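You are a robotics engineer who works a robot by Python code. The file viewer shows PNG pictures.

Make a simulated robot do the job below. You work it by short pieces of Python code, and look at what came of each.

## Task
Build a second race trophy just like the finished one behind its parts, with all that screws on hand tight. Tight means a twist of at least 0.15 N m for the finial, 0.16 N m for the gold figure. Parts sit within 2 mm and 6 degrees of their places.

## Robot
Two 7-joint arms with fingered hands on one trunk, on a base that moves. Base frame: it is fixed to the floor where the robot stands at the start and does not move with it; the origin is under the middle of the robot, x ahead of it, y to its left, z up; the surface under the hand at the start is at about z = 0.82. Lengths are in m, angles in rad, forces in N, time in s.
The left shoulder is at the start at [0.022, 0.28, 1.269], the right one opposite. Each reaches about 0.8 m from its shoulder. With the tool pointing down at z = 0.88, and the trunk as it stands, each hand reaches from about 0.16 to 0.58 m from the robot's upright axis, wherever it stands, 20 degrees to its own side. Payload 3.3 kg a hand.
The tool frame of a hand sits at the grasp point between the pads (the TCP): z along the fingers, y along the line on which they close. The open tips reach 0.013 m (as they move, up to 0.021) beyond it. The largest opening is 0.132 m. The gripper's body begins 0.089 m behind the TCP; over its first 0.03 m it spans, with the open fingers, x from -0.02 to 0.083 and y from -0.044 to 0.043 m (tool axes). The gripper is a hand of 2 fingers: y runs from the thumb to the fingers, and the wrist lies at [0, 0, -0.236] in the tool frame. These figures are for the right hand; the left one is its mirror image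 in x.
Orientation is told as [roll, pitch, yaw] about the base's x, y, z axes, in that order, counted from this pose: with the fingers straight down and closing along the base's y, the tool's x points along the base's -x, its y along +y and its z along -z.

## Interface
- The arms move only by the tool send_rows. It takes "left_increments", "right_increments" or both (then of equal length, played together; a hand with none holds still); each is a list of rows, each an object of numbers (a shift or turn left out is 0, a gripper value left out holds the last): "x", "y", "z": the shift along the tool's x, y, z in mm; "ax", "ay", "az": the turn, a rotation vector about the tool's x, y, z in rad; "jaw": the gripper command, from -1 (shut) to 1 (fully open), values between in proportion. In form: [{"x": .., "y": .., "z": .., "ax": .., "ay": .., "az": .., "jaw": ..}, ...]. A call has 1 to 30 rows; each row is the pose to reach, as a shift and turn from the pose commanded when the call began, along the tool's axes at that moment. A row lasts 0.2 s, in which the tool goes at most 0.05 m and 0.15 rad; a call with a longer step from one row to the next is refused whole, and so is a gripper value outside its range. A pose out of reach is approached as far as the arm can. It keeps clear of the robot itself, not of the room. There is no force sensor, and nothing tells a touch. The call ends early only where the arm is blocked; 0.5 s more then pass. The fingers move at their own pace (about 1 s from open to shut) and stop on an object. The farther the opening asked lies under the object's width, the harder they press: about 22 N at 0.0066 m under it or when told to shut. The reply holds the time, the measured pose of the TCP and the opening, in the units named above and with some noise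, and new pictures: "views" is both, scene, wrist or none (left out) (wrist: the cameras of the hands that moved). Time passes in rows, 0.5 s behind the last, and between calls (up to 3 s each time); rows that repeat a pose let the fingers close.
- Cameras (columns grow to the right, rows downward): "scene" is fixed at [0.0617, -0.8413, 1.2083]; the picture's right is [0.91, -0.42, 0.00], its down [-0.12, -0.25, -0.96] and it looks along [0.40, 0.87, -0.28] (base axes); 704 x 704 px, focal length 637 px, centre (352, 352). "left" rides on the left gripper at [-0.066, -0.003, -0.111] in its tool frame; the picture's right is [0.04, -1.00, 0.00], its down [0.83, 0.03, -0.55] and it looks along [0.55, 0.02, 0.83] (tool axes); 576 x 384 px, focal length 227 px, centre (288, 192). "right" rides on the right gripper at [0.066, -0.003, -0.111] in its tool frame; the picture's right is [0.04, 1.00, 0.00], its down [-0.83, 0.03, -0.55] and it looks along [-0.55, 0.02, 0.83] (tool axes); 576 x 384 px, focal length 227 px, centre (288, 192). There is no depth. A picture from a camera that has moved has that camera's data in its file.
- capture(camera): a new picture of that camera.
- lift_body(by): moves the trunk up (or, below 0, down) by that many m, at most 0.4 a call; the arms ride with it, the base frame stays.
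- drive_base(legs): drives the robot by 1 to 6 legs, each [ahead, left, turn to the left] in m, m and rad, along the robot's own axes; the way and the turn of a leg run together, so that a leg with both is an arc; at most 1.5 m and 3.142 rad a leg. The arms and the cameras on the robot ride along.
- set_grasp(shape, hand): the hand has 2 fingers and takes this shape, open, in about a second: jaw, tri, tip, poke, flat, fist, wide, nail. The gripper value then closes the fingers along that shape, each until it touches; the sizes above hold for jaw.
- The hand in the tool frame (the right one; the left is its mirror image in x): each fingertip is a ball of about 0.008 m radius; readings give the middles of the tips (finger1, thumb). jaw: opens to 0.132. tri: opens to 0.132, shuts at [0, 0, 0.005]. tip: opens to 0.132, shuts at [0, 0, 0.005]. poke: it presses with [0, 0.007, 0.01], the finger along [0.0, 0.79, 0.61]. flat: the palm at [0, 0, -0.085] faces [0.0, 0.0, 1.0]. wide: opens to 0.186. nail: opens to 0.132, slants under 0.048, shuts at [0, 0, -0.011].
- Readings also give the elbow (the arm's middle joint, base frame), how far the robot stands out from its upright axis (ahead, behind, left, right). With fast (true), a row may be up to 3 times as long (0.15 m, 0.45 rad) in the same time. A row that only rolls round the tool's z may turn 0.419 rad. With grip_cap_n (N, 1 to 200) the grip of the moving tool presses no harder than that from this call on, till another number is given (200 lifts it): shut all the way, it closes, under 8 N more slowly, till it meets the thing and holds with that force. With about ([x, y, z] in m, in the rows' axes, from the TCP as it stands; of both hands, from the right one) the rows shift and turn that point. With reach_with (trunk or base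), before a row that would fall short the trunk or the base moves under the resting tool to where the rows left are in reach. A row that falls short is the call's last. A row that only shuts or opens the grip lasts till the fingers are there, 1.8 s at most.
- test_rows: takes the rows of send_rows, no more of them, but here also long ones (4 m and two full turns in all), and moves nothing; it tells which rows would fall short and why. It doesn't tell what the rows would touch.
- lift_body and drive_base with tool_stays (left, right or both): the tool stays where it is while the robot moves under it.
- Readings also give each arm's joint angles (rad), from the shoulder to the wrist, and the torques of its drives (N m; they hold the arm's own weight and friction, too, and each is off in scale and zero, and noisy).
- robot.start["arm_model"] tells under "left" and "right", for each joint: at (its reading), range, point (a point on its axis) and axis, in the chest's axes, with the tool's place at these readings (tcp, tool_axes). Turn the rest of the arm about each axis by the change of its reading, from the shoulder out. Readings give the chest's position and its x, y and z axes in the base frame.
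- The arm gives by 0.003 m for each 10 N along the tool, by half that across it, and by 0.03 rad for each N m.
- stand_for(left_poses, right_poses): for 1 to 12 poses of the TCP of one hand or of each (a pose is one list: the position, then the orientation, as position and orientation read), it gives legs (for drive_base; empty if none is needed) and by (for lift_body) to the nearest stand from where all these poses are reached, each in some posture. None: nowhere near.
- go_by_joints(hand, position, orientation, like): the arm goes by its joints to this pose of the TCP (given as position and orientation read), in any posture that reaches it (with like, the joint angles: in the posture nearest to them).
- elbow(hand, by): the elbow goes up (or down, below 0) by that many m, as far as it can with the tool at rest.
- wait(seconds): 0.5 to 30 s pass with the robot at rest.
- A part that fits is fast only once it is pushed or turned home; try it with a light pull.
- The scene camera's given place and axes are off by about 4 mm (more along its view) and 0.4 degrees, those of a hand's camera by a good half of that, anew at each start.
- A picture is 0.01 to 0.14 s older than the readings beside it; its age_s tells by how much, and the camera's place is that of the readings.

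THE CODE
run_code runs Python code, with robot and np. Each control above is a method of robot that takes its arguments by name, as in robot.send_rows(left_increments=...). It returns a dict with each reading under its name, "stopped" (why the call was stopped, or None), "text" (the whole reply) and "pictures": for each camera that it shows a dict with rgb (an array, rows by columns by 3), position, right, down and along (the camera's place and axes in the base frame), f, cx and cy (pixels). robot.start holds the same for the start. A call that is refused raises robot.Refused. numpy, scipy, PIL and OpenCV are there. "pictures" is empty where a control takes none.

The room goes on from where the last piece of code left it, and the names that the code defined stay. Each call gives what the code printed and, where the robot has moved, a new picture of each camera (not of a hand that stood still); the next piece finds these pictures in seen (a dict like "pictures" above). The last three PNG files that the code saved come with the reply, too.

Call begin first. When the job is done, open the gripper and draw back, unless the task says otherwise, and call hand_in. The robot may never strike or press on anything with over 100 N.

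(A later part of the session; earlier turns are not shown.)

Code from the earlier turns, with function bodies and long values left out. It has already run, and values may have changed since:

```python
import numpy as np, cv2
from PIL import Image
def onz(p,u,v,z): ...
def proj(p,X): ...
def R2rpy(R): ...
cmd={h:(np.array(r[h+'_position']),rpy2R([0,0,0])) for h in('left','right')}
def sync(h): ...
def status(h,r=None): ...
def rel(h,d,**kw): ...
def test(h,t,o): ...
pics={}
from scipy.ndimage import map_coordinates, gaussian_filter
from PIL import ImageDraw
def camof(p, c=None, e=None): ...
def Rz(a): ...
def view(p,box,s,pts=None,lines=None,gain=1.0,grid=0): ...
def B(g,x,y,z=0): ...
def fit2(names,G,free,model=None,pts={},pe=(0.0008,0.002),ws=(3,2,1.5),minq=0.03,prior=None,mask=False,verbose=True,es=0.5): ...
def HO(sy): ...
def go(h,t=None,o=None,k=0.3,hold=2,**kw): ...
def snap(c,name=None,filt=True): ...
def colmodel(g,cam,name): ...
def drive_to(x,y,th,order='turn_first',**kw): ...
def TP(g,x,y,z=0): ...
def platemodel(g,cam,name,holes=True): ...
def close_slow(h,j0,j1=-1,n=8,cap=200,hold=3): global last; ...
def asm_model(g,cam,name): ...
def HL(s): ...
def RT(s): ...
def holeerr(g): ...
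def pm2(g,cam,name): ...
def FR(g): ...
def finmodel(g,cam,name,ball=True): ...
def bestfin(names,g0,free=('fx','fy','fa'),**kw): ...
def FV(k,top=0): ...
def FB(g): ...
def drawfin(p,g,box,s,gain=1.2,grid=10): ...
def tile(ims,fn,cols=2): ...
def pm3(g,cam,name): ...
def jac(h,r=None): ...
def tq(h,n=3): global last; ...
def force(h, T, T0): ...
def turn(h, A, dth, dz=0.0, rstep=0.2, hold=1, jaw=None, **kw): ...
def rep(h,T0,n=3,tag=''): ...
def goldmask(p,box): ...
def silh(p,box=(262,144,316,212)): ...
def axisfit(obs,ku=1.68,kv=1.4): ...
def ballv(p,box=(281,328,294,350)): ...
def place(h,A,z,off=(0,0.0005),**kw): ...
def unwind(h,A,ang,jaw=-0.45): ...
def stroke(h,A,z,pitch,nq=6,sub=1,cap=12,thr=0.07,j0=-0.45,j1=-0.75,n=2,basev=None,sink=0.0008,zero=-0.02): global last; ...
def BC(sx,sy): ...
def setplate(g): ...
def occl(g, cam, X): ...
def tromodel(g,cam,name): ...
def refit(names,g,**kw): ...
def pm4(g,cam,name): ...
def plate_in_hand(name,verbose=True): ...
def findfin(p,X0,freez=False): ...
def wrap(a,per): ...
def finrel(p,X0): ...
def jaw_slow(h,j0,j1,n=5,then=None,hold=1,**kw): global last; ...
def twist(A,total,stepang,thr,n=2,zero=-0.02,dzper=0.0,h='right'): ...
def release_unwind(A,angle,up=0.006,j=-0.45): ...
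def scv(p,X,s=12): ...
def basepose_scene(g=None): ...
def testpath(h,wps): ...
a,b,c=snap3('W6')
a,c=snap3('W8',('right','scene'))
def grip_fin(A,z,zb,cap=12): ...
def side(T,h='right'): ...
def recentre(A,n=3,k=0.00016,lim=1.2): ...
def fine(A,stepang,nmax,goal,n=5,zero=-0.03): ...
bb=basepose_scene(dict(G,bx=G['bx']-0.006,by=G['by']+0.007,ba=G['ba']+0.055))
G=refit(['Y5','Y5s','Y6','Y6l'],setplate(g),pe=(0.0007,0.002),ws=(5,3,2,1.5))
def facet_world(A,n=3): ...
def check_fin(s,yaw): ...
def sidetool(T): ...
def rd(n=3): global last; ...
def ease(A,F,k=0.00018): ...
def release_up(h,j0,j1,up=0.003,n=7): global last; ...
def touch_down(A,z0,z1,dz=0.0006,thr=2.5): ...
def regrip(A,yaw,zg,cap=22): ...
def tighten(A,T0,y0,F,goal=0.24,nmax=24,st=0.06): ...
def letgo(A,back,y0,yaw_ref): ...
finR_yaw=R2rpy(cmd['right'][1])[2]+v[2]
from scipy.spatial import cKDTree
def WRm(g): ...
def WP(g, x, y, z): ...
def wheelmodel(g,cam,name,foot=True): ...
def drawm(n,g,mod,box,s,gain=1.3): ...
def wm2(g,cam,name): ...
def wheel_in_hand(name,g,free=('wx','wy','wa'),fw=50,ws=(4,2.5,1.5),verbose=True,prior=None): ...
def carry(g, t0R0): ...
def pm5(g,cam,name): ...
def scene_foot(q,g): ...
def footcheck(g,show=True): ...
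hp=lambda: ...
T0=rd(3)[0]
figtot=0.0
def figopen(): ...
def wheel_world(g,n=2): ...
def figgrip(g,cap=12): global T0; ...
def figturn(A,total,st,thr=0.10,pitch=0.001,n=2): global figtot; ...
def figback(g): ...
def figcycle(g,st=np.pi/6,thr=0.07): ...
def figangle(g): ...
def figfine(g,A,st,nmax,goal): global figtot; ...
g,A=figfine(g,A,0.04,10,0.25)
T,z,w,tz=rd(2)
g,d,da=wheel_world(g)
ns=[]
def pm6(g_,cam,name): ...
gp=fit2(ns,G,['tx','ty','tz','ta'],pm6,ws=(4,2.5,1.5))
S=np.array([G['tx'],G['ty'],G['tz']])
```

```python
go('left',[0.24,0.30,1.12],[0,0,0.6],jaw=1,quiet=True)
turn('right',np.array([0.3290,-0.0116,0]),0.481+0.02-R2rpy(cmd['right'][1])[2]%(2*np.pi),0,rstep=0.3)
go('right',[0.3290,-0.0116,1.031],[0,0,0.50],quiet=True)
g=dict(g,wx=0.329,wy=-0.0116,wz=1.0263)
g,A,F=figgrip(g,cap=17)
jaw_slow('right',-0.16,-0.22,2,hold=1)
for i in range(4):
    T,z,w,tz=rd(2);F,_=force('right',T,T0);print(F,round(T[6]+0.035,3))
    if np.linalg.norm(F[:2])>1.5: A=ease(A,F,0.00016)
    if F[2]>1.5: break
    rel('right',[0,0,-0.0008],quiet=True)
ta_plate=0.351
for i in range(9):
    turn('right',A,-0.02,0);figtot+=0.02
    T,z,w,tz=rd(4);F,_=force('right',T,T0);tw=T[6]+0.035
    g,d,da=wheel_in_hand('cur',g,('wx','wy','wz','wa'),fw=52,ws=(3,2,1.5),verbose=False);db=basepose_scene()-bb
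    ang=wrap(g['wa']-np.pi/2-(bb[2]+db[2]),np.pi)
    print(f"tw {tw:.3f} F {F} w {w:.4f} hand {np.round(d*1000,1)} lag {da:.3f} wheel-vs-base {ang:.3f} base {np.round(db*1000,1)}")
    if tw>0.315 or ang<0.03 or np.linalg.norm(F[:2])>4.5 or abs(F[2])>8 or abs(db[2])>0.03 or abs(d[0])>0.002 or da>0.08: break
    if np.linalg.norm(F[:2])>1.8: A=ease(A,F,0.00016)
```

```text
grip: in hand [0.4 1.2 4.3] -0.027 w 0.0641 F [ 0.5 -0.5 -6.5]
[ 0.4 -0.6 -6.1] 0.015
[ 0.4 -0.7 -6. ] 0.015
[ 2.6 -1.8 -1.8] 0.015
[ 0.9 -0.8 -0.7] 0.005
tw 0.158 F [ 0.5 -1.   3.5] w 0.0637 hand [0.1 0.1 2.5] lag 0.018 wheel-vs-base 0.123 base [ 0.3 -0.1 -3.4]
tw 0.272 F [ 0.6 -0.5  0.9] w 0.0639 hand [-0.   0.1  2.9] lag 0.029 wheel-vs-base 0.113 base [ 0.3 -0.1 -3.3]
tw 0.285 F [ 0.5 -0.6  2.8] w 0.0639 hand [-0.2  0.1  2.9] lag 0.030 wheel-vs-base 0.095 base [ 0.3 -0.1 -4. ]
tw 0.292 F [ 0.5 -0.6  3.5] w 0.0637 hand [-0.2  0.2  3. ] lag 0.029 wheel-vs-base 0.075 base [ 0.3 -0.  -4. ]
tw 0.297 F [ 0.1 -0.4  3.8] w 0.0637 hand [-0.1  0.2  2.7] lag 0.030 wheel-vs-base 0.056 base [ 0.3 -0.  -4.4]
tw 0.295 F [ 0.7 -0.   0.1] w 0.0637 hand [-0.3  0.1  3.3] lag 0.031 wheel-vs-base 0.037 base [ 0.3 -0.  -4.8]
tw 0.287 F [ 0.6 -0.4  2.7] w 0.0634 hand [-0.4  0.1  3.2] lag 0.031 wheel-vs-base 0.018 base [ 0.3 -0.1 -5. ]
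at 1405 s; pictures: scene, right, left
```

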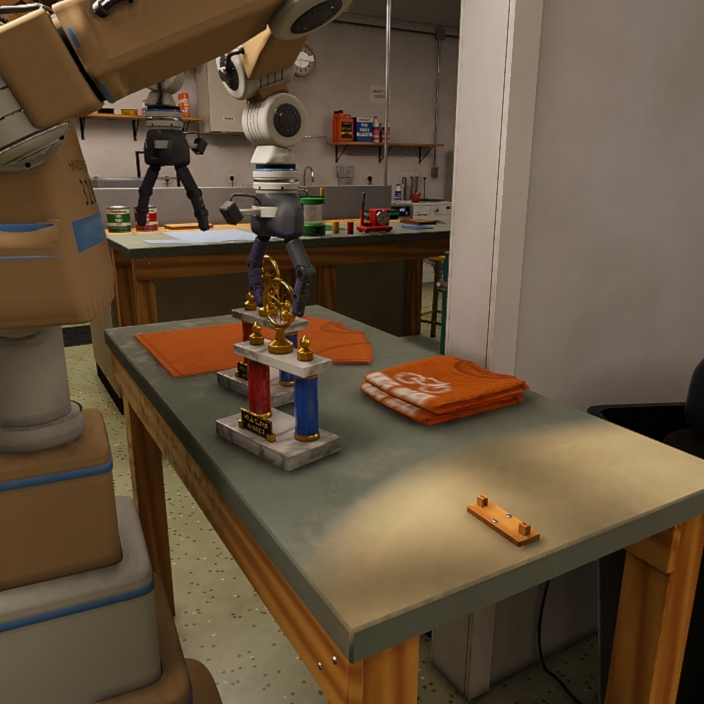

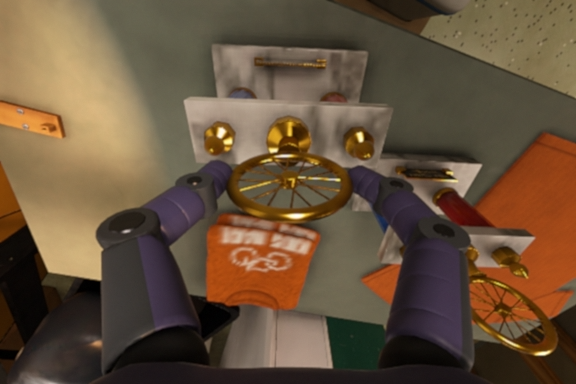

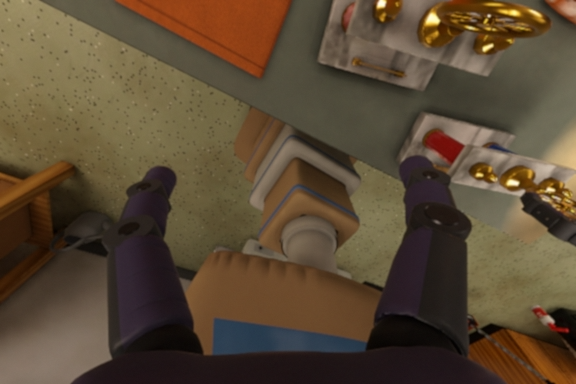

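```python
turn('right',A,0.035,0);T,z,w,tz=rd(2);print('unloaded',round(T[6]+0.035,3))
rel('right',[0,0,0.001],quiet=True)
figopen()
def measure_top(tag,yaws=(0.36,1.15,2.7,3.5)):
    global g
    ns=[];out=[]
    for i,yaw in enumerate(yaws):
        turn('right',S,yaw-R2rpy(cmd['right'][1])[2]%(2*np.pi),0,rstep=0.3);go('right',[S[0],S[1],1.031],[0,0,yaw],quiet=True)
        n=tag+str(i);snap('right',n);pics[n]['fw']=68;ns.append(n)
        gp=fit2([n],G,['tx','ty','tz','ta'],pm6,pe=None,ws=(4,2.5,1.5),verbose=False,prior=dict(tx=.001,ty=.001,tz=.0005,ta=.03))
        gw=fit2([n],g,['wx','wy','wz','wa'],wm2,pe=None,ws=(4,2.5,1.5),verbose=False)
        print(n,'plate',np.round([gp[k] for k in('tx','ty','tz','ta')],4),'wheel',np.round([gw[k] for k in('wx','wy','wz')],4),round(wrap(gw['wa']-np.pi/2,np.pi),3))
    return ns
go('right',[S[0],S[1],1.031],step=0.003,quiet=True)
g,d,da=wheel_world(g)
ns=measure_top('m');print(basepose_scene(),bb)
tile([view(pics[n],(150,40,430,240),3.2) for n in ns],'b.png',2)
```

```text
unloaded 0.0
m0 plate [ 0.3276 -0.0115  0.9568  0.3246] wheel [ 0.3287 -0.0108  1.0261] 0.374
m1 plate [ 0.3281 -0.0109  0.9571  0.3471] wheel [ 0.3288 -0.0111  1.0262] 0.374
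m2 plate [ 0.3289 -0.0117  0.9567  0.3442] wheel [ 0.3287 -0.0119  1.025 ] 0.371
m3 plate [ 0.3297 -0.0121  0.9565  0.3422] wheel [ 0.3301 -0.0119  1.0261] 0.375
[ 0.3174 -0.0157  0.3484] [ 0.3171 -0.0157  0.3529]
at 1418 s; pictures: scene, right, b.png
```

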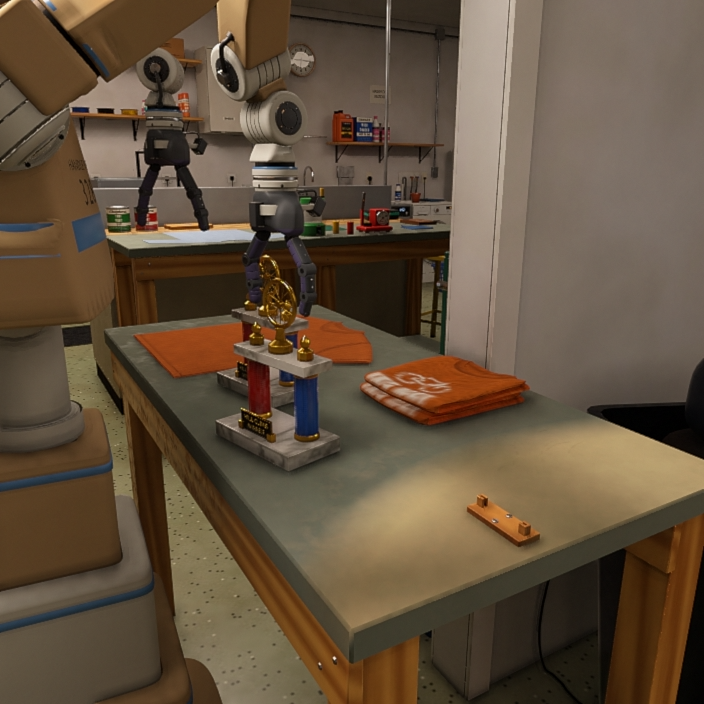

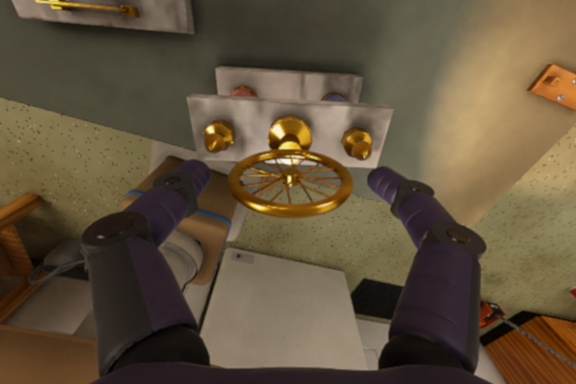

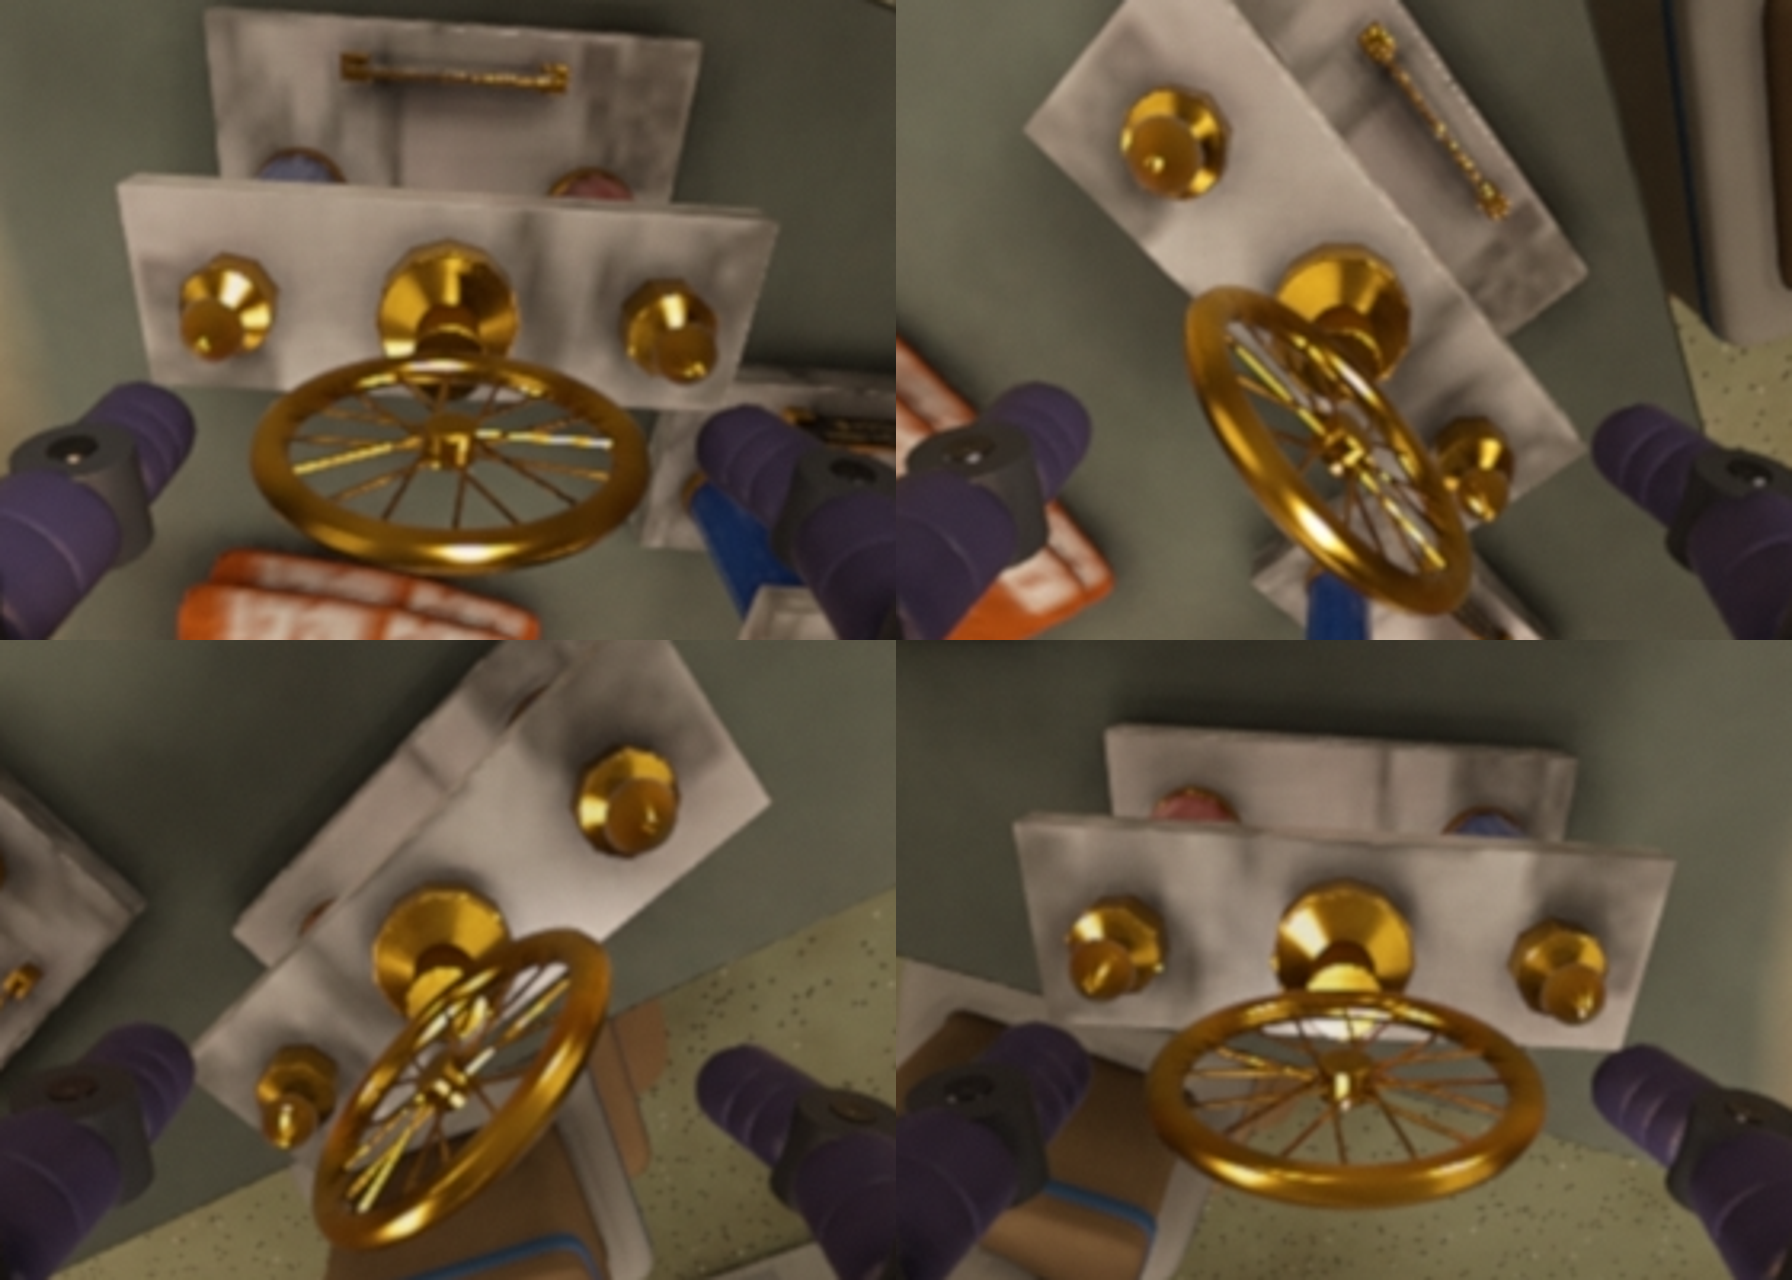

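```python
G['ta']=0.345
for n in('st0','st1','st2','k0','k2','k4','m0','m1','m3'):
    o=[]
    for X0 in(np.array([0.3096,0.0417,0.957]),np.array([0.3471,-0.0619,0.957])):
        try:
            X,a,r=findfin(pics[n],X0);o.append((np.round(X[:2],4),round(float((a+np.pi/8)%(np.pi/4)),3),round(r,2)))
        except Exception as e: o.append(str(e))
    print(n,o)
print('expected left',(0.53-0.148)%(np.pi/4),'right',finR_yaw%(np.pi/4))
turn('right',S,0.374-R2rpy(cmd['right'][1])[2]%(2*np.pi),0,rstep=0.3);go('right',[S[0],S[1],1.0305],[0,0,0.374],quiet=True)
g=dict(g,wx=0.329,wy=-0.0116,wz=1.0261,wa=0.374-np.pi/2)
g,A,F=figgrip(g,cap=17)
jaw_slow('right',-0.16,-0.22,2,hold=1)
rel('right',[0,0,-0.0015],quiet=True)
for i in range(3):
    T,z,w,tz=rd(2);F,_=force('right',T,T0);print(F,round(T[6]+0.035,3))
    if np.linalg.norm(F[:2])>1.5: A=ease(A,F,0.00016)
    if F[2]>-1: break
    rel('right',[0,0,-0.0008],quiet=True)
tot=0
for i in range(6):
    turn('right',A,-0.009,0);tot+=0.009
    T,z,w,tz=rd(4);F,_=force('right',T,T0);tw=T[6]+0.035
    g,d,da=wheel_in_hand('cur',g,('wx','wy','wz','wa'),fw=52,ws=(3,2,1.5),verbose=False)
    print(f"{tot:.3f} tw {tw:.3f} F {F} lag {da:.3f} wheel {wrap(g['wa']-np.pi/2,np.pi):.3f}")
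    if tw>0.19 or np.linalg.norm(F[:2])>4.5: break
turn('right',A,tot*0.8,0);T,z,w,tz=rd(2);print('unloaded',round(T[6]+0.035,3))
rel('right',[0,0,0.001],quiet=True);figopen()
g,d,da=wheel_world(g);print('wheel',wrap(g['wa']-np.pi/2,np.pi),g['wz'])
```

```text
st0 [(array([0.3091, 0.0412]), 0.461, 0.45), (array([ 0.3467, -0.0626]), 0.129, 0.84)]
st1 [(array([0.309, 0.042]), 0.466, 0.43), (array([ 0.3477, -0.0627]), 0.202, 0.37)]
st2 [(array([0.3097, 0.0416]), 0.435, 0.56), (array([ 0.3478, -0.0621]), 0.122, 0.71)]
k0 [(array([0.3097, 0.0408]), 0.461, 0.45), (array([ 0.3469, -0.063 ]), 0.143, 0.82)]
k2 [(array([0.3064, 0.0406]), 0.321, 6.74), (array([ 0.3478, -0.063 ]), 0.138, 0.36)]
k4 [(array([0.31 , 0.041]), 0.437, 0.62), (array([ 0.348 , -0.0627]), 0.139, 0.65)]
m0 [(array([0.3094, 0.0413]), 0.463, 0.47), (array([ 0.3466, -0.0622]), 0.121, 0.85)]
m1 [(array([0.3209, 0.0446]), 0.417, 3.3), (array([ 0.3478, -0.0624]), 0.234, 0.9)]
m3 [(array([0.3111, 0.0406]), 0.447, 0.64), (array([ 0.3485, -0.063 ]), 0.138, 0.66)]
expected left 0.382 right 0.10539174342462254
grip: in hand [-0.8  0.1  4.3] -0.0 w 0.0638 F [ 0.2 -0.1 -6.2]
[ 0.2 -0.5 -1.3] 0.0
[ 0.2 -0.7  3. ] 0.0
0.009 tw 0.070 F [ 0.3 -0.9  3.8] lag 0.006 wheel 0.371
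0.018 tw 0.133 F [ 0.4 -0.8  4. ] lag 0.011 wheel 0.367
0.027 tw 0.233 F [ 0.6 -0.7  3.9] lag 0.021 wheel 0.368
unloaded 0.065
wheel 0.3764819728672446 1.0271662443934149
at 1445 s; pictures: scene, right
```

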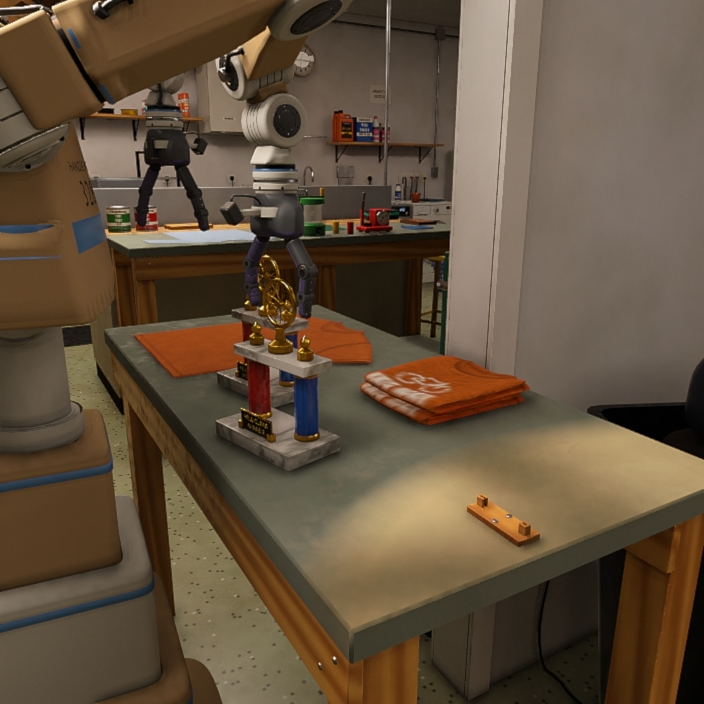

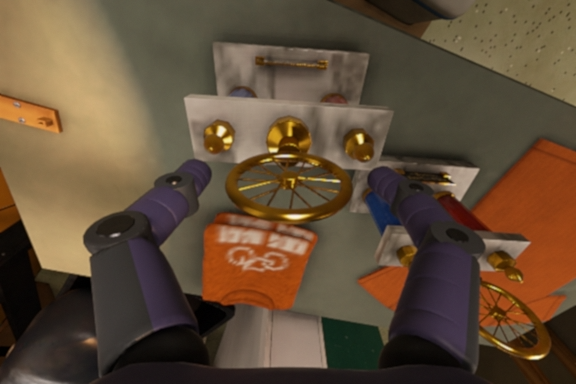

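```python
go('right',[S[0],S[1],1.06],jaw=0.6,step=0.008,quiet=True)
go('right',[S[0],S[1],1.10],step=0.012,quiet=True)
G.update(bx=0.3168,by=-0.0155,ba=0.346)
P=B(G,-0.088,0.0);print(P)
print(test('right',[P[0],P[1],1.10],[0,0,0.346]))
go('right',[P[0],P[1],1.10],[0,0,0.346],quiet=True)
print(test('right',[P[0],P[1],0.915],[0,0,0.346]))
go('right',[P[0],P[1],1.0],[0,0,0.346],step=0.015,quiet=True)
go('right',[P[0],P[1],0.93],[0,0,0.346],step=0.01,quiet=True);snap('right','pq0');status('right')
view(pics['pq0'],(168,90,408,280),6,gain=1.5,grid=20).save('b.png')
```

```text
[ 0.234  -0.0453  0.8425]
every row is in reach
right fingertips at the last pose, as now bent (base frame): [[0.214, 0.011, 1.095], [0.255, -0.103, 1.095]]
every row is in reach
right fingertips at the last pose, as now bent (base frame): [[0.214, 0.012, 0.91], [0.255, -0.102, 0.91]]
right t=1453.1 pos[ 0.2338 -0.0461  0.9286] rpy[-0.002  0.     0.347] w=0.1039 err_mm[-0.2 -0.5 -1. ] err_rad[-0.001 -0.     0.001] q[ 1.84  0.16 -2.01  2.33 -1.11 -0.08  1.74] tq[11.98, -0.61, 5.3, -0.89, -0.04, -0.27, 0.02]
at 1453 s; pictures: scene, right, b.png
```

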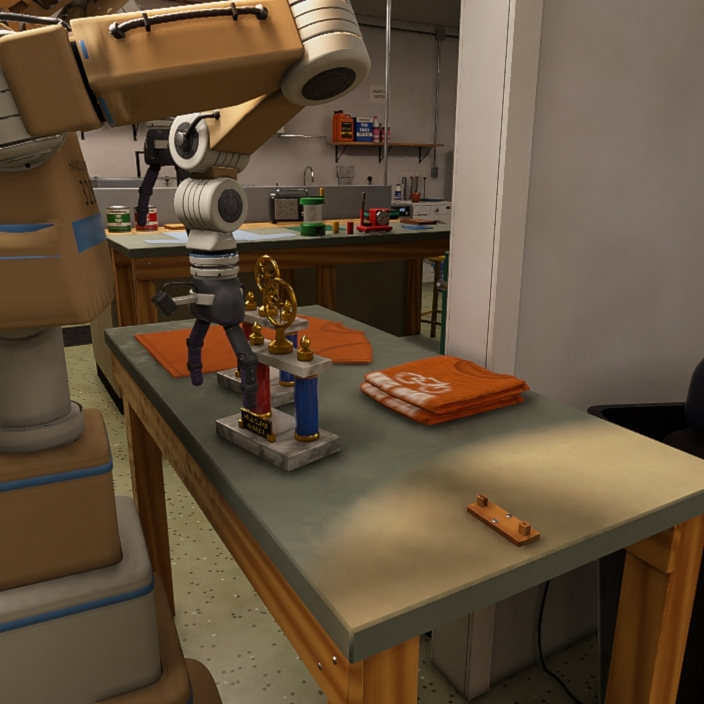

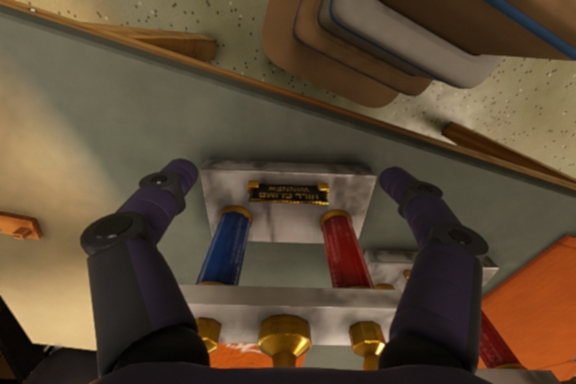

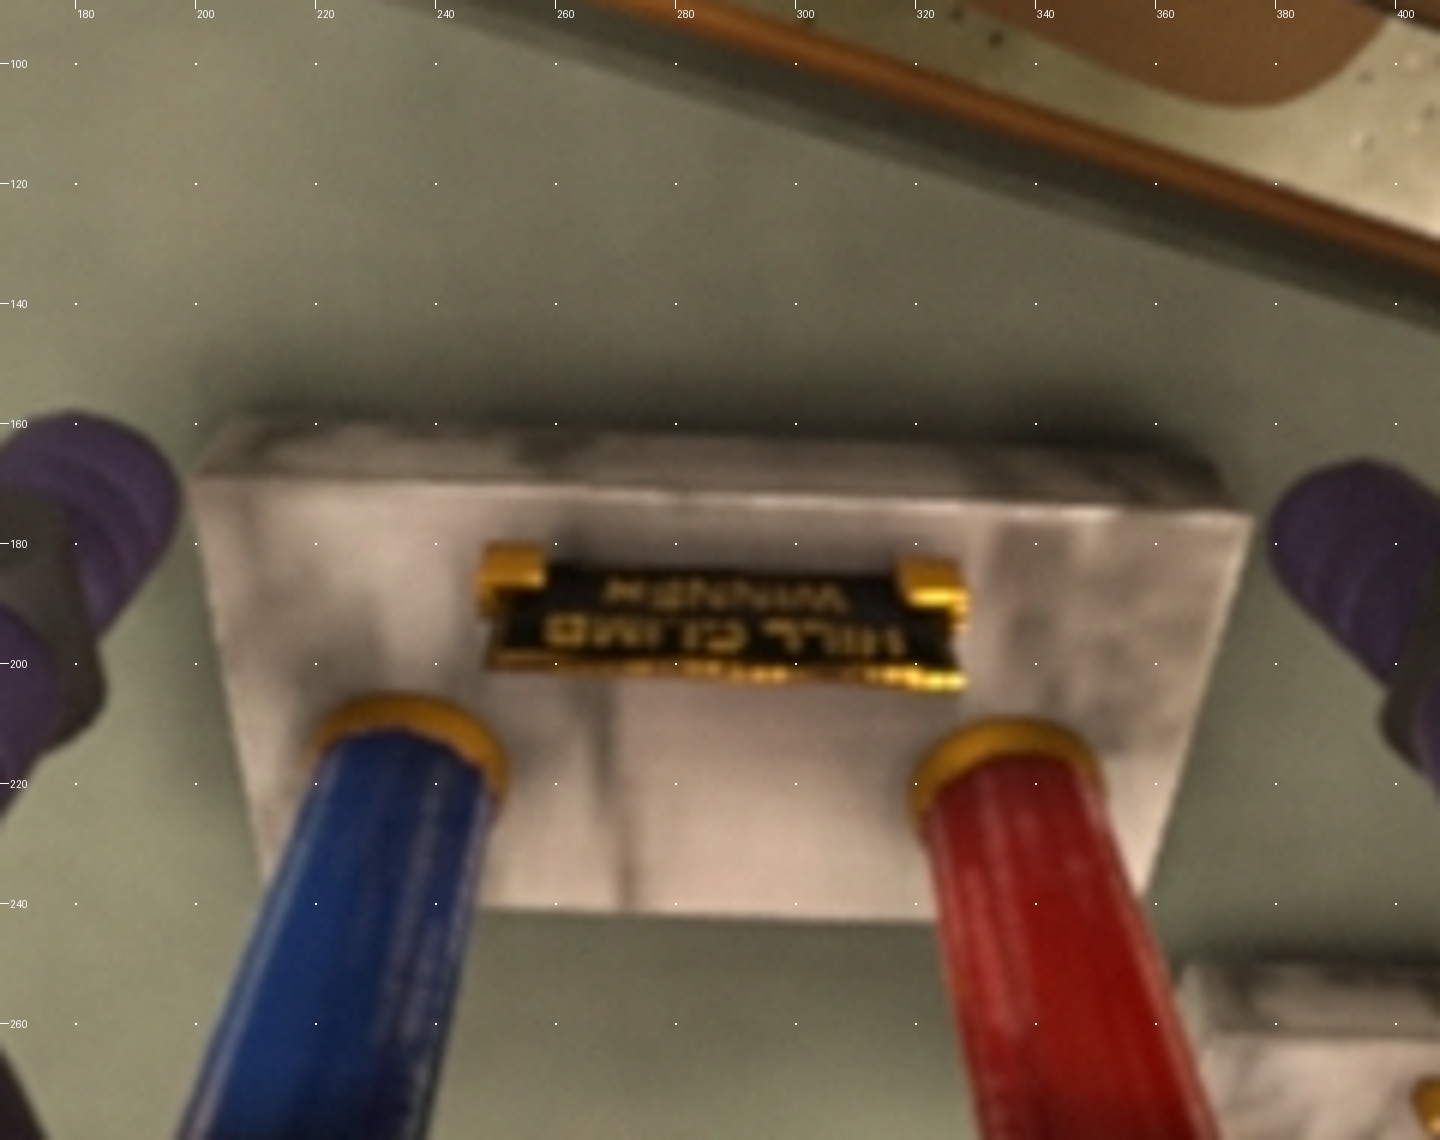

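```python
go('right',[P[0],P[1],1.10],[0,0,0.346],step=0.015,quiet=True)
go('right',[0.22,-0.22,1.10],[0,0,0.346],jaw=1,quiet=True)
c=camof(pics['r2']);a=onz(c,219,97,0.957);b=onz(c,361,72,0.957);cc=onz(c,361,121,0.957);dd_=onz(c,233,141,0.957)
ctr=(a+b+cc+dd_)/4;ya=np.arctan2(*(a-b+dd_-cc)[1::-1])-np.pi/2;print(ctr,ya)
Gr=dict(G,tx=ctr[0],ty=ctr[1],ta=ya);bc=ctr-Rz(ya)@np.array([G['rx'],0,0]);Gr.update(bx=bc[0],by=bc[1],ba=ya)
Pr=B(Gr,-0.088,0.0);print(Pr)
go('left',[0.26,0.24,1.12],[0,0,2.0],jaw=0.6,quiet=True)
print(test('left',[Pr[0],Pr[1],1.12],[0,0,ya+np.pi]))
status('left')
```

```text
right t=1457.4 pos[ 0.228  -0.1146  1.1016] rpy[-0.001 -0.002  0.348] w=0.132 err_mm[  8.  105.4   1.6] err_rad[-0.    -0.002  0.002] q[ 2.52  0.55 -1.93  2.52 -1.    0.58  1.65] tq[7.94, -2.92, 3.82, -3.24, -0.11, -0.08, -0.06] 
time_s: 1457.4
left_position: [0.2412, 0.2989, 1.1199]
left_orientation: [0.003, 0.001, 0.598]
left_gripper_width: 0.1318
left_shape: jaw
left_fingertips: [[0.0005, 0.0741, 0.0047], [-0.0003, -0.0741, 0.0048]]
left_joint angles: [2.62, 0.522, -2.019, 2.438, -0.951, 0.658, -0.62]
left_joint torques: [6.89, -2.42, 3.23, -3.66, -0.01, -0.07, -0.02]
left_elbow: [0.1685, 0.495, 1.4849]
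right_position: [0.228, -0.1146, 1.1016]
right_orientation: [-0.001, -0.002, 0.348]
right_gripper_width: 0.132
right_shape: jaw
right_fingertips: [[-0.0001, 0.0745, 0.0048], [0.0003, -0.0738, 0.0049]]
right_joint angles: [2.52, 0.546, -1.929, 2.519, -1.0, 0.583, 1.649]
right_joint torques: [7.94, -2.92, 3.82, -3.24, -0.11, -0.08, -0.06]
right_elbow: [0.1839, -0.3183, 1.4699]
right hand out of reach, approached as far as the arm can: row 4 (row 4: joint 4 at its end (1 is at the shoulder); short by 0.017 m and 0.0 rad)
right joints allow a turn about the tool's z of: [1.396, -4.538]
trunk travel left (down, up): [-0.547, 0.214]
robot x, y, heading: [0.0003, 0.0922, -0.001]
stands out: [0.325, 0.296, 0.472, 0.477]
chest position: [0.0033, 0.0932, 1.2648]
chest axes: [[0.9999, -0.0022, -0.0133], [0.0022, 1.0, -0.0003], [0.0133, 0.0002, 0.9999]]
Traceback (most recent call last):
  File "code149", line 2, in <module>
    go('right',[0.22,-0.22,1.10],[0,0,0.346],jaw=1,quiet=True)
    ~~^^^^^^^^^^^^^^^^^^^^^^^^^^^^^^^^^^^^^^^^^^^^^^^^^^^^^^^^
  File "code34", line 12, in go
    r=move(h,t,o,hold=hold,**kw); blend(h,k); return r
  File "code5", line 42, in move
    return sendposes(h,ps,jaw,quiet,**kw)
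  File "code5", line 30, in sendposes
    status(h); print(r['text']); sync(h); raise RuntimeError('move fell short')
                                          ^^^^^^^^^^^^^^^^^^^^^^^^^^^^^^^^^^^^^
RuntimeError: move fell short
at 1457 s; pictures: scene, right
```

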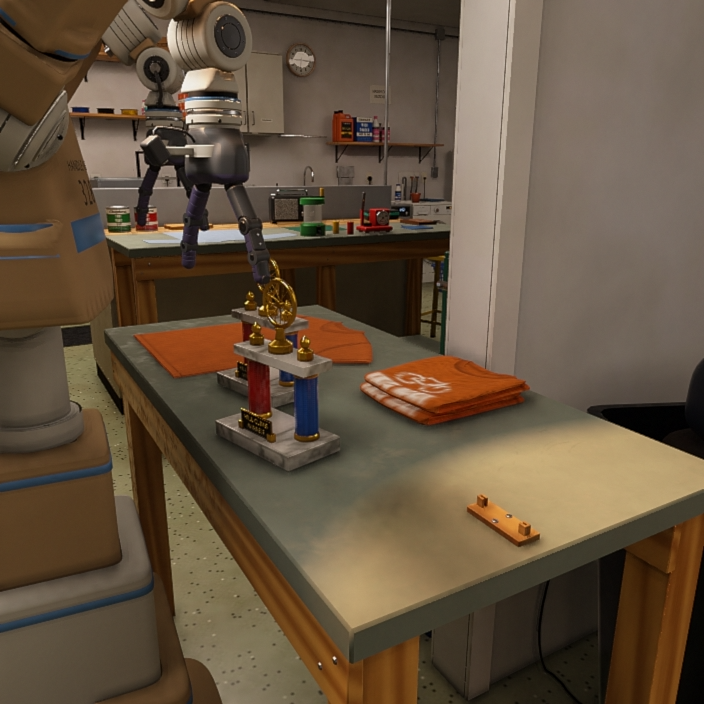

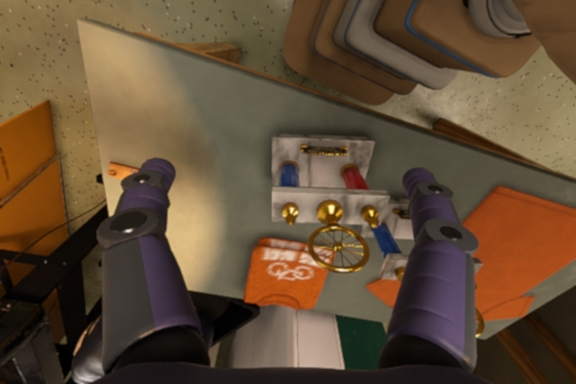

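```python
go('right',[0.28,-0.17,1.11],[0,0,0.346],quiet=True)
go('right',[0.28,-0.26,1.11],[0,0,0.346],quiet=True)
c=camof(pics['r2']);a=onz(c,219,97,0.957);b=onz(c,361,72,0.957);cc=onz(c,361,121,0.957);dd_=onz(c,233,141,0.957)
ctr=(a+b+cc+dd_)/4;ya=np.arctan2(*(a-b+dd_-cc)[1::-1])-np.pi/2;print(ctr,ya)
Gr=dict(G,tx=ctr[0],ty=ctr[1],ta=ya);bc=ctr-Rz(ya)@np.array([G['rx'],0,0]);Gr.update(bx=bc[0],by=bc[1],ba=ya)
Pr=B(Gr,-0.088,0.0);print(Pr)
go('left',[Pr[0],Pr[1],1.12],[0,0,2.0],jaw=0.6,quiet=True)
print(test('left',[Pr[0],Pr[1],1.12],[0,0,ya+np.pi]))
status('left')
```

```text
[0.3855 0.2184 0.957 ] 0.3196465816231515
[0.2905 0.1869 0.8425]
every row is in reach
left fingertips at the last pose, as now bent (base frame): [[0.31, 0.129, 1.115], [0.271, 0.244, 1.115]]
left t=1464.6 pos[0.2904 0.187  1.1211] rpy[-0.002 -0.005  1.996] w=0.1056 err_mm[-0.   0.1  0.8] err_rad[ 0.004  0.    -0.003] q[ 2.45  0.14 -1.92  2.02 -0.98  0.68  0.78] tq[9.05, 2.67, 3.82, -3.35, 0.02, -0.02, 0.01]
at 1465 s; pictures: scene, right, left
```

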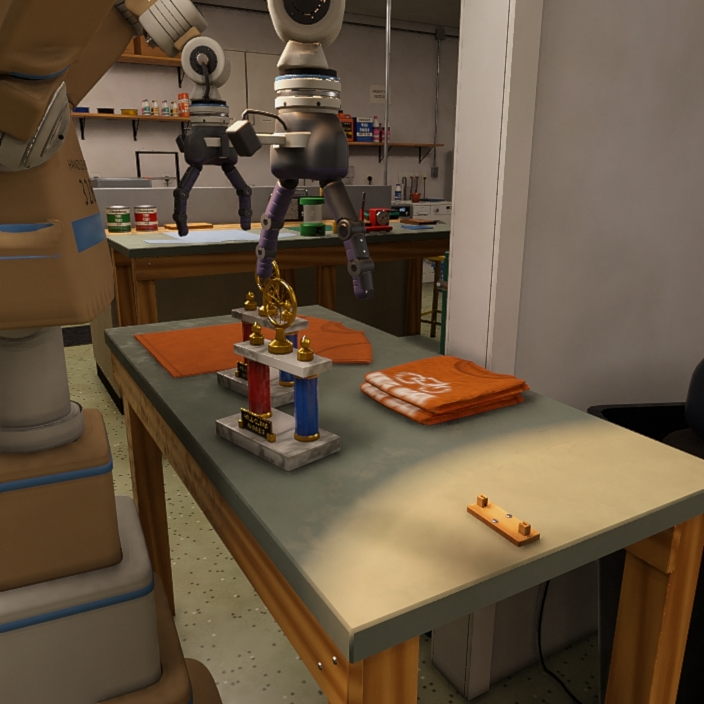

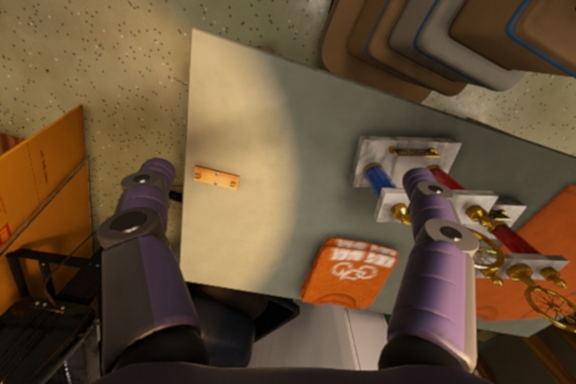

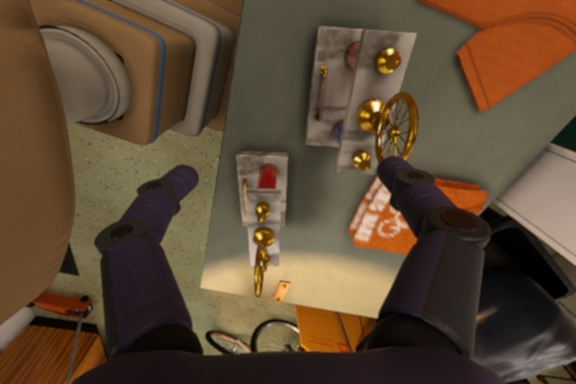

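```python
go('left',[Pr[0],Pr[1],1.12],[0,0,ya+np.pi],jaw=0.4,quiet=True)
print(test('left',[Pr[0],Pr[1],0.93],[0,0,ya+np.pi]))
go('left',[Pr[0],Pr[1],1.0],step=0.015,quiet=True)
go('left',[Pr[0],Pr[1],0.93],[0,0,ya+np.pi],step=0.01,quiet=True);snap('left','pq1')
go('left',[Pr[0],Pr[1],1.12],step=0.015,quiet=True)
def rectify(p,g,x=-0.0355,s=10):
    ys=np.arange(0.06,-0.06,-0.001/s);zs=np.arange(0.045,-0.01,-0.001/s);Y,Z=np.meshgrid(ys,zs)
    X=np.array([g['bx'],g['by'],g['bz']])+np.stack([0*Y+x,Y,Z],-1)@Rz(g['ba']).T
    uv=proj(camof(p),X);img=np.asarray(p['rgb']).astype(float)
    o=np.stack([map_coordinates(img[...,c],[uv[...,1],uv[...,0]],order=3) for c in range(3)],-1)
    im=Image.fromarray(np.clip(o*1.5,0,255).astype(np.uint8));d=ImageDraw.Draw(im)
    for y in range(-60,61,10): d.line([(60-y)*s,0,(60-y)*s,12],fill='white');d.text(((60-y)*s+2,12),str(y),fill='white')
    for z in range(0,45,10): d.line([0,(45-z)*s,30,(45-z)*s],fill='white');d.text((32,(45-z)*s-5),str(z),fill='white')
    return im
def basetop(g,cam,n):
    t=np.linspace(-1,1,14)[1:-1];L,Wd=g['bL']/2,g['bW']/2
    Xs=[(-Wd+0*t,L*t,(0,1)),(Wd+0*t,0.03*t,(0,1)),(Wd*0.45*(t-1.0),L+0*t,(1,0)),(Wd*0.45*(t-1.0),-L+0*t,(1,0))]
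    X=np.vstack([np.stack([x,y,0*x],1) for x,y,_ in Xs])@Rz(g['ba']).T+[g['bx'],g['by'],g['bz']]
    T=np.vstack([np.tile([d[0],d[1],0],(len(t),1)) for _,_,d in Xs])@Rz(g['ba']).T
    return X,T,np.ones(len(X),bool)
Gn=fit2(['pq0'],G,['bx','by','bz','ba'],basetop,pe=None,ws=(4,2.5,1.5));Gq=fit2(['pq1'],Gr,['bx','by','bz','ba'],basetop,pe=None,ws=(5,3,2,1.5))
tile([rectify(pics['pq0'],Gn),rectify(pics['pq1'],Gq)],'b.png',1)
```

```text
every row is in reach
left fingertips at the last pose, as now bent (base frame): [[0.308, 0.135, 0.925], [0.273, 0.239, 0.925]]
{'bx': (0.3164, 0.0003), 'by': (-0.014, 0.0002), 'bz': (0.8442, 0.0003), 'ba': (0.3439, 0.0046)}
pq0 47 med 0.11 e [0. 0. 0. 0. 0. 0.] pts []
{'bx': (0.3717, 0.0003), 'by': (0.2153, 0.0002), 'bz': (0.8413, 0.0004), 'ba': (0.3235, 0.0055)}
pq1 39 med 0.11 e [0. 0. 0. 0. 0. 0.] pts []
at 1475 s; pictures: scene, left, b.png
```

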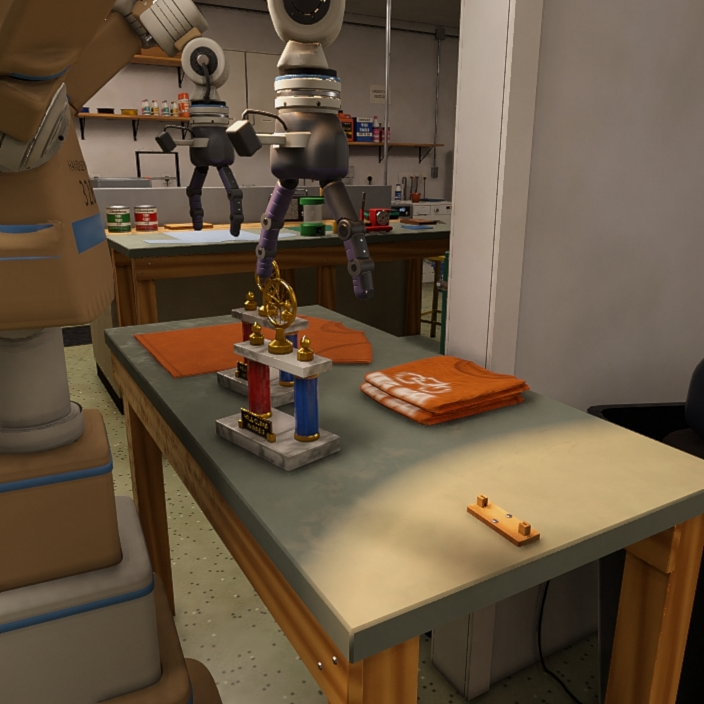

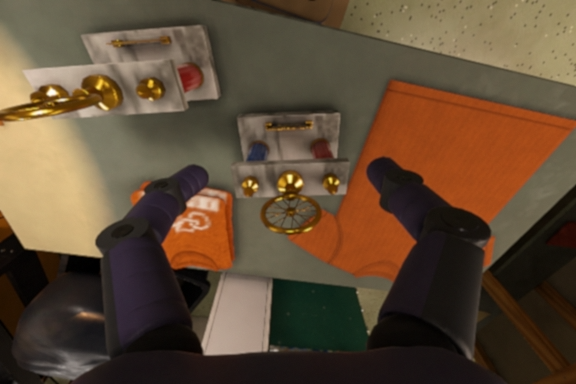

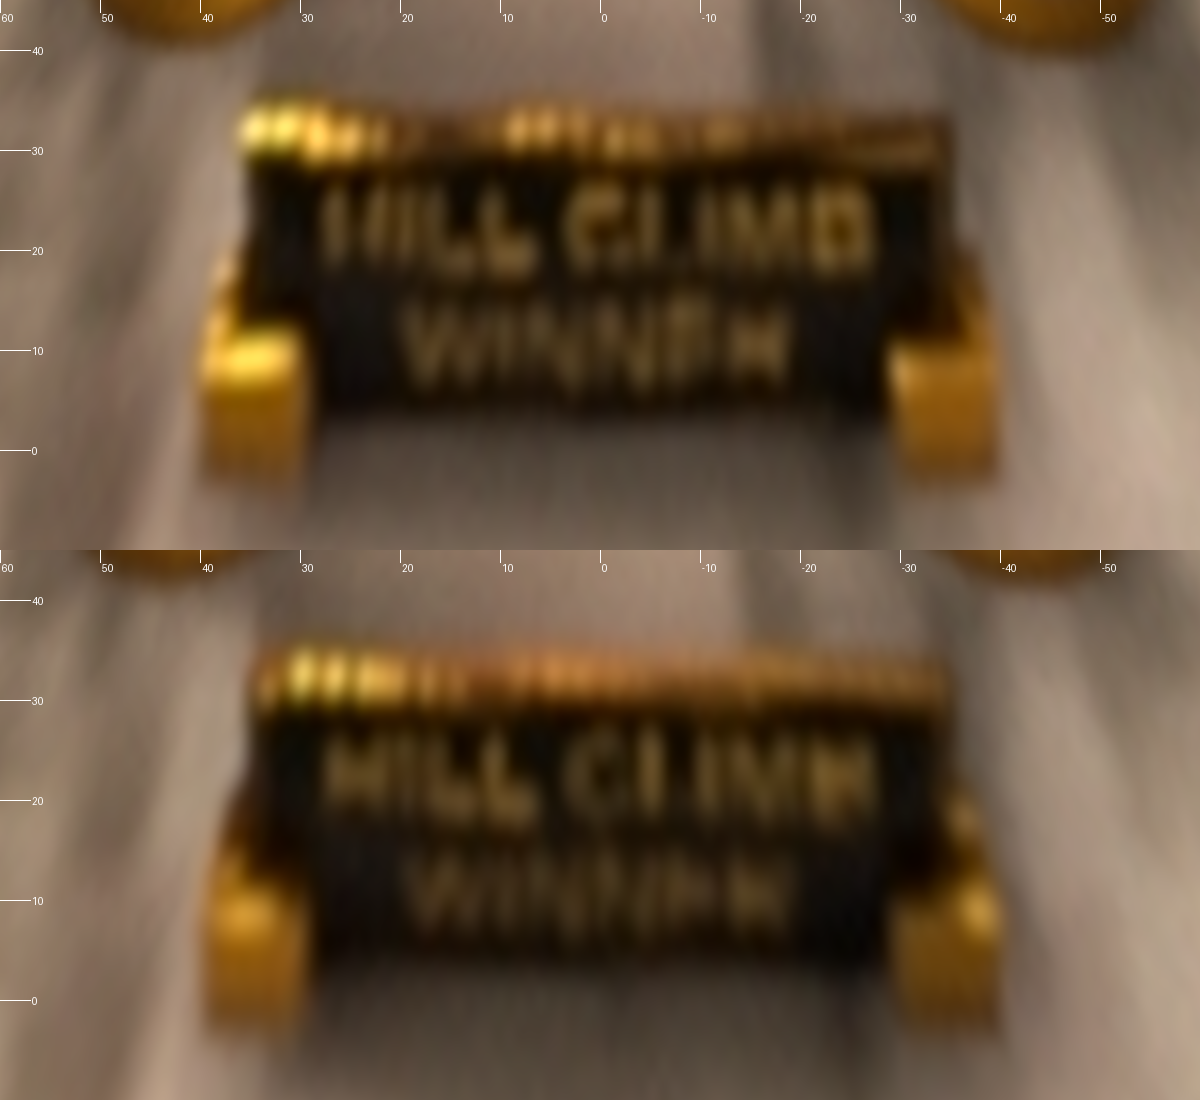

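```python
def topview(p,g,z,s=7):
    ys=np.arange(0.095,-0.095,-0.001/s);xs=np.arange(0.05,-0.055,-0.001/s);Y,X_=np.meshgrid(ys,xs)
    X=np.array([g['bx'],g['by'],g['bz']])+np.stack([X_,Y,0*Y+z],-1)@Rz(g['ba']).T
    uv=proj(camof(p),X);img=np.asarray(p['rgb']).astype(float)
    o=np.stack([map_coordinates(img[...,c],[uv[...,1],uv[...,0]],order=3) for c in range(3)],-1)
    im=Image.fromarray(np.clip(o*1.5,0,255).astype(np.uint8));d=ImageDraw.Draw(im)
    for sg in(1,-1):
        cx,cy=(95-sg*G['rs']*1000)*s,(50-G['rx']*1000)*s;r=G['cr']*1000*s;d.ellipse([cx-r,cy-r,cx+r,cy+r],outline='cyan')
    return im
def ringm(g,cam,n):
    a=np.pi+np.linspace(-1.5,1.5,25);X=[];T=[]
    for k in('L','R'):
        X.append(np.stack([g[k+'x']+g['cr']*np.cos(a),g[k+'y']+g['cr']*np.sin(a),0*a],1));T.append(np.stack([-np.sin(a),np.cos(a),0*a],1))
    R=Rz(g['ba']);X=np.vstack(X)@R.T+[g['bx'],g['by'],g['bz']];return X,np.vstack(T)@R.T,np.ones(len(X),bool)
for n,g_ in(('pq0',Gn),('pq1',Gq)):
    fit2([n],dict(g_,Lx=G['rx'],Ly=G['rs'],Rx=G['rx'],Ry=-G['rs']),['Lx','Ly','Rx','Ry'],ringm,pe=None,ws=(2.5,2,1.5))
tile([topview(pics['pq0'],Gn,0),topview(pics['pq1'],Gq,0)],'b.png',1)
```

```text
{'Lx': (0.013, 0.0002), 'Ly': (0.0549, 0.0002), 'Rx': (0.0119, 0.0003), 'Ry': (-0.0558, 0.0003)}
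pq0 48 med 0.12 e [0. 0. 0. 0. 0. 0.] pts []
{'Lx': (0.0123, 0.0002), 'Ly': (0.0548, 0.0002), 'Rx': (0.0121, 0.0003), 'Ry': (-0.0553, 0.0003)}
pq1 47 med 0.14 e [0. 0. 0. 0. 0. 0.] pts []
at 1475 s; pictures: b.png
```

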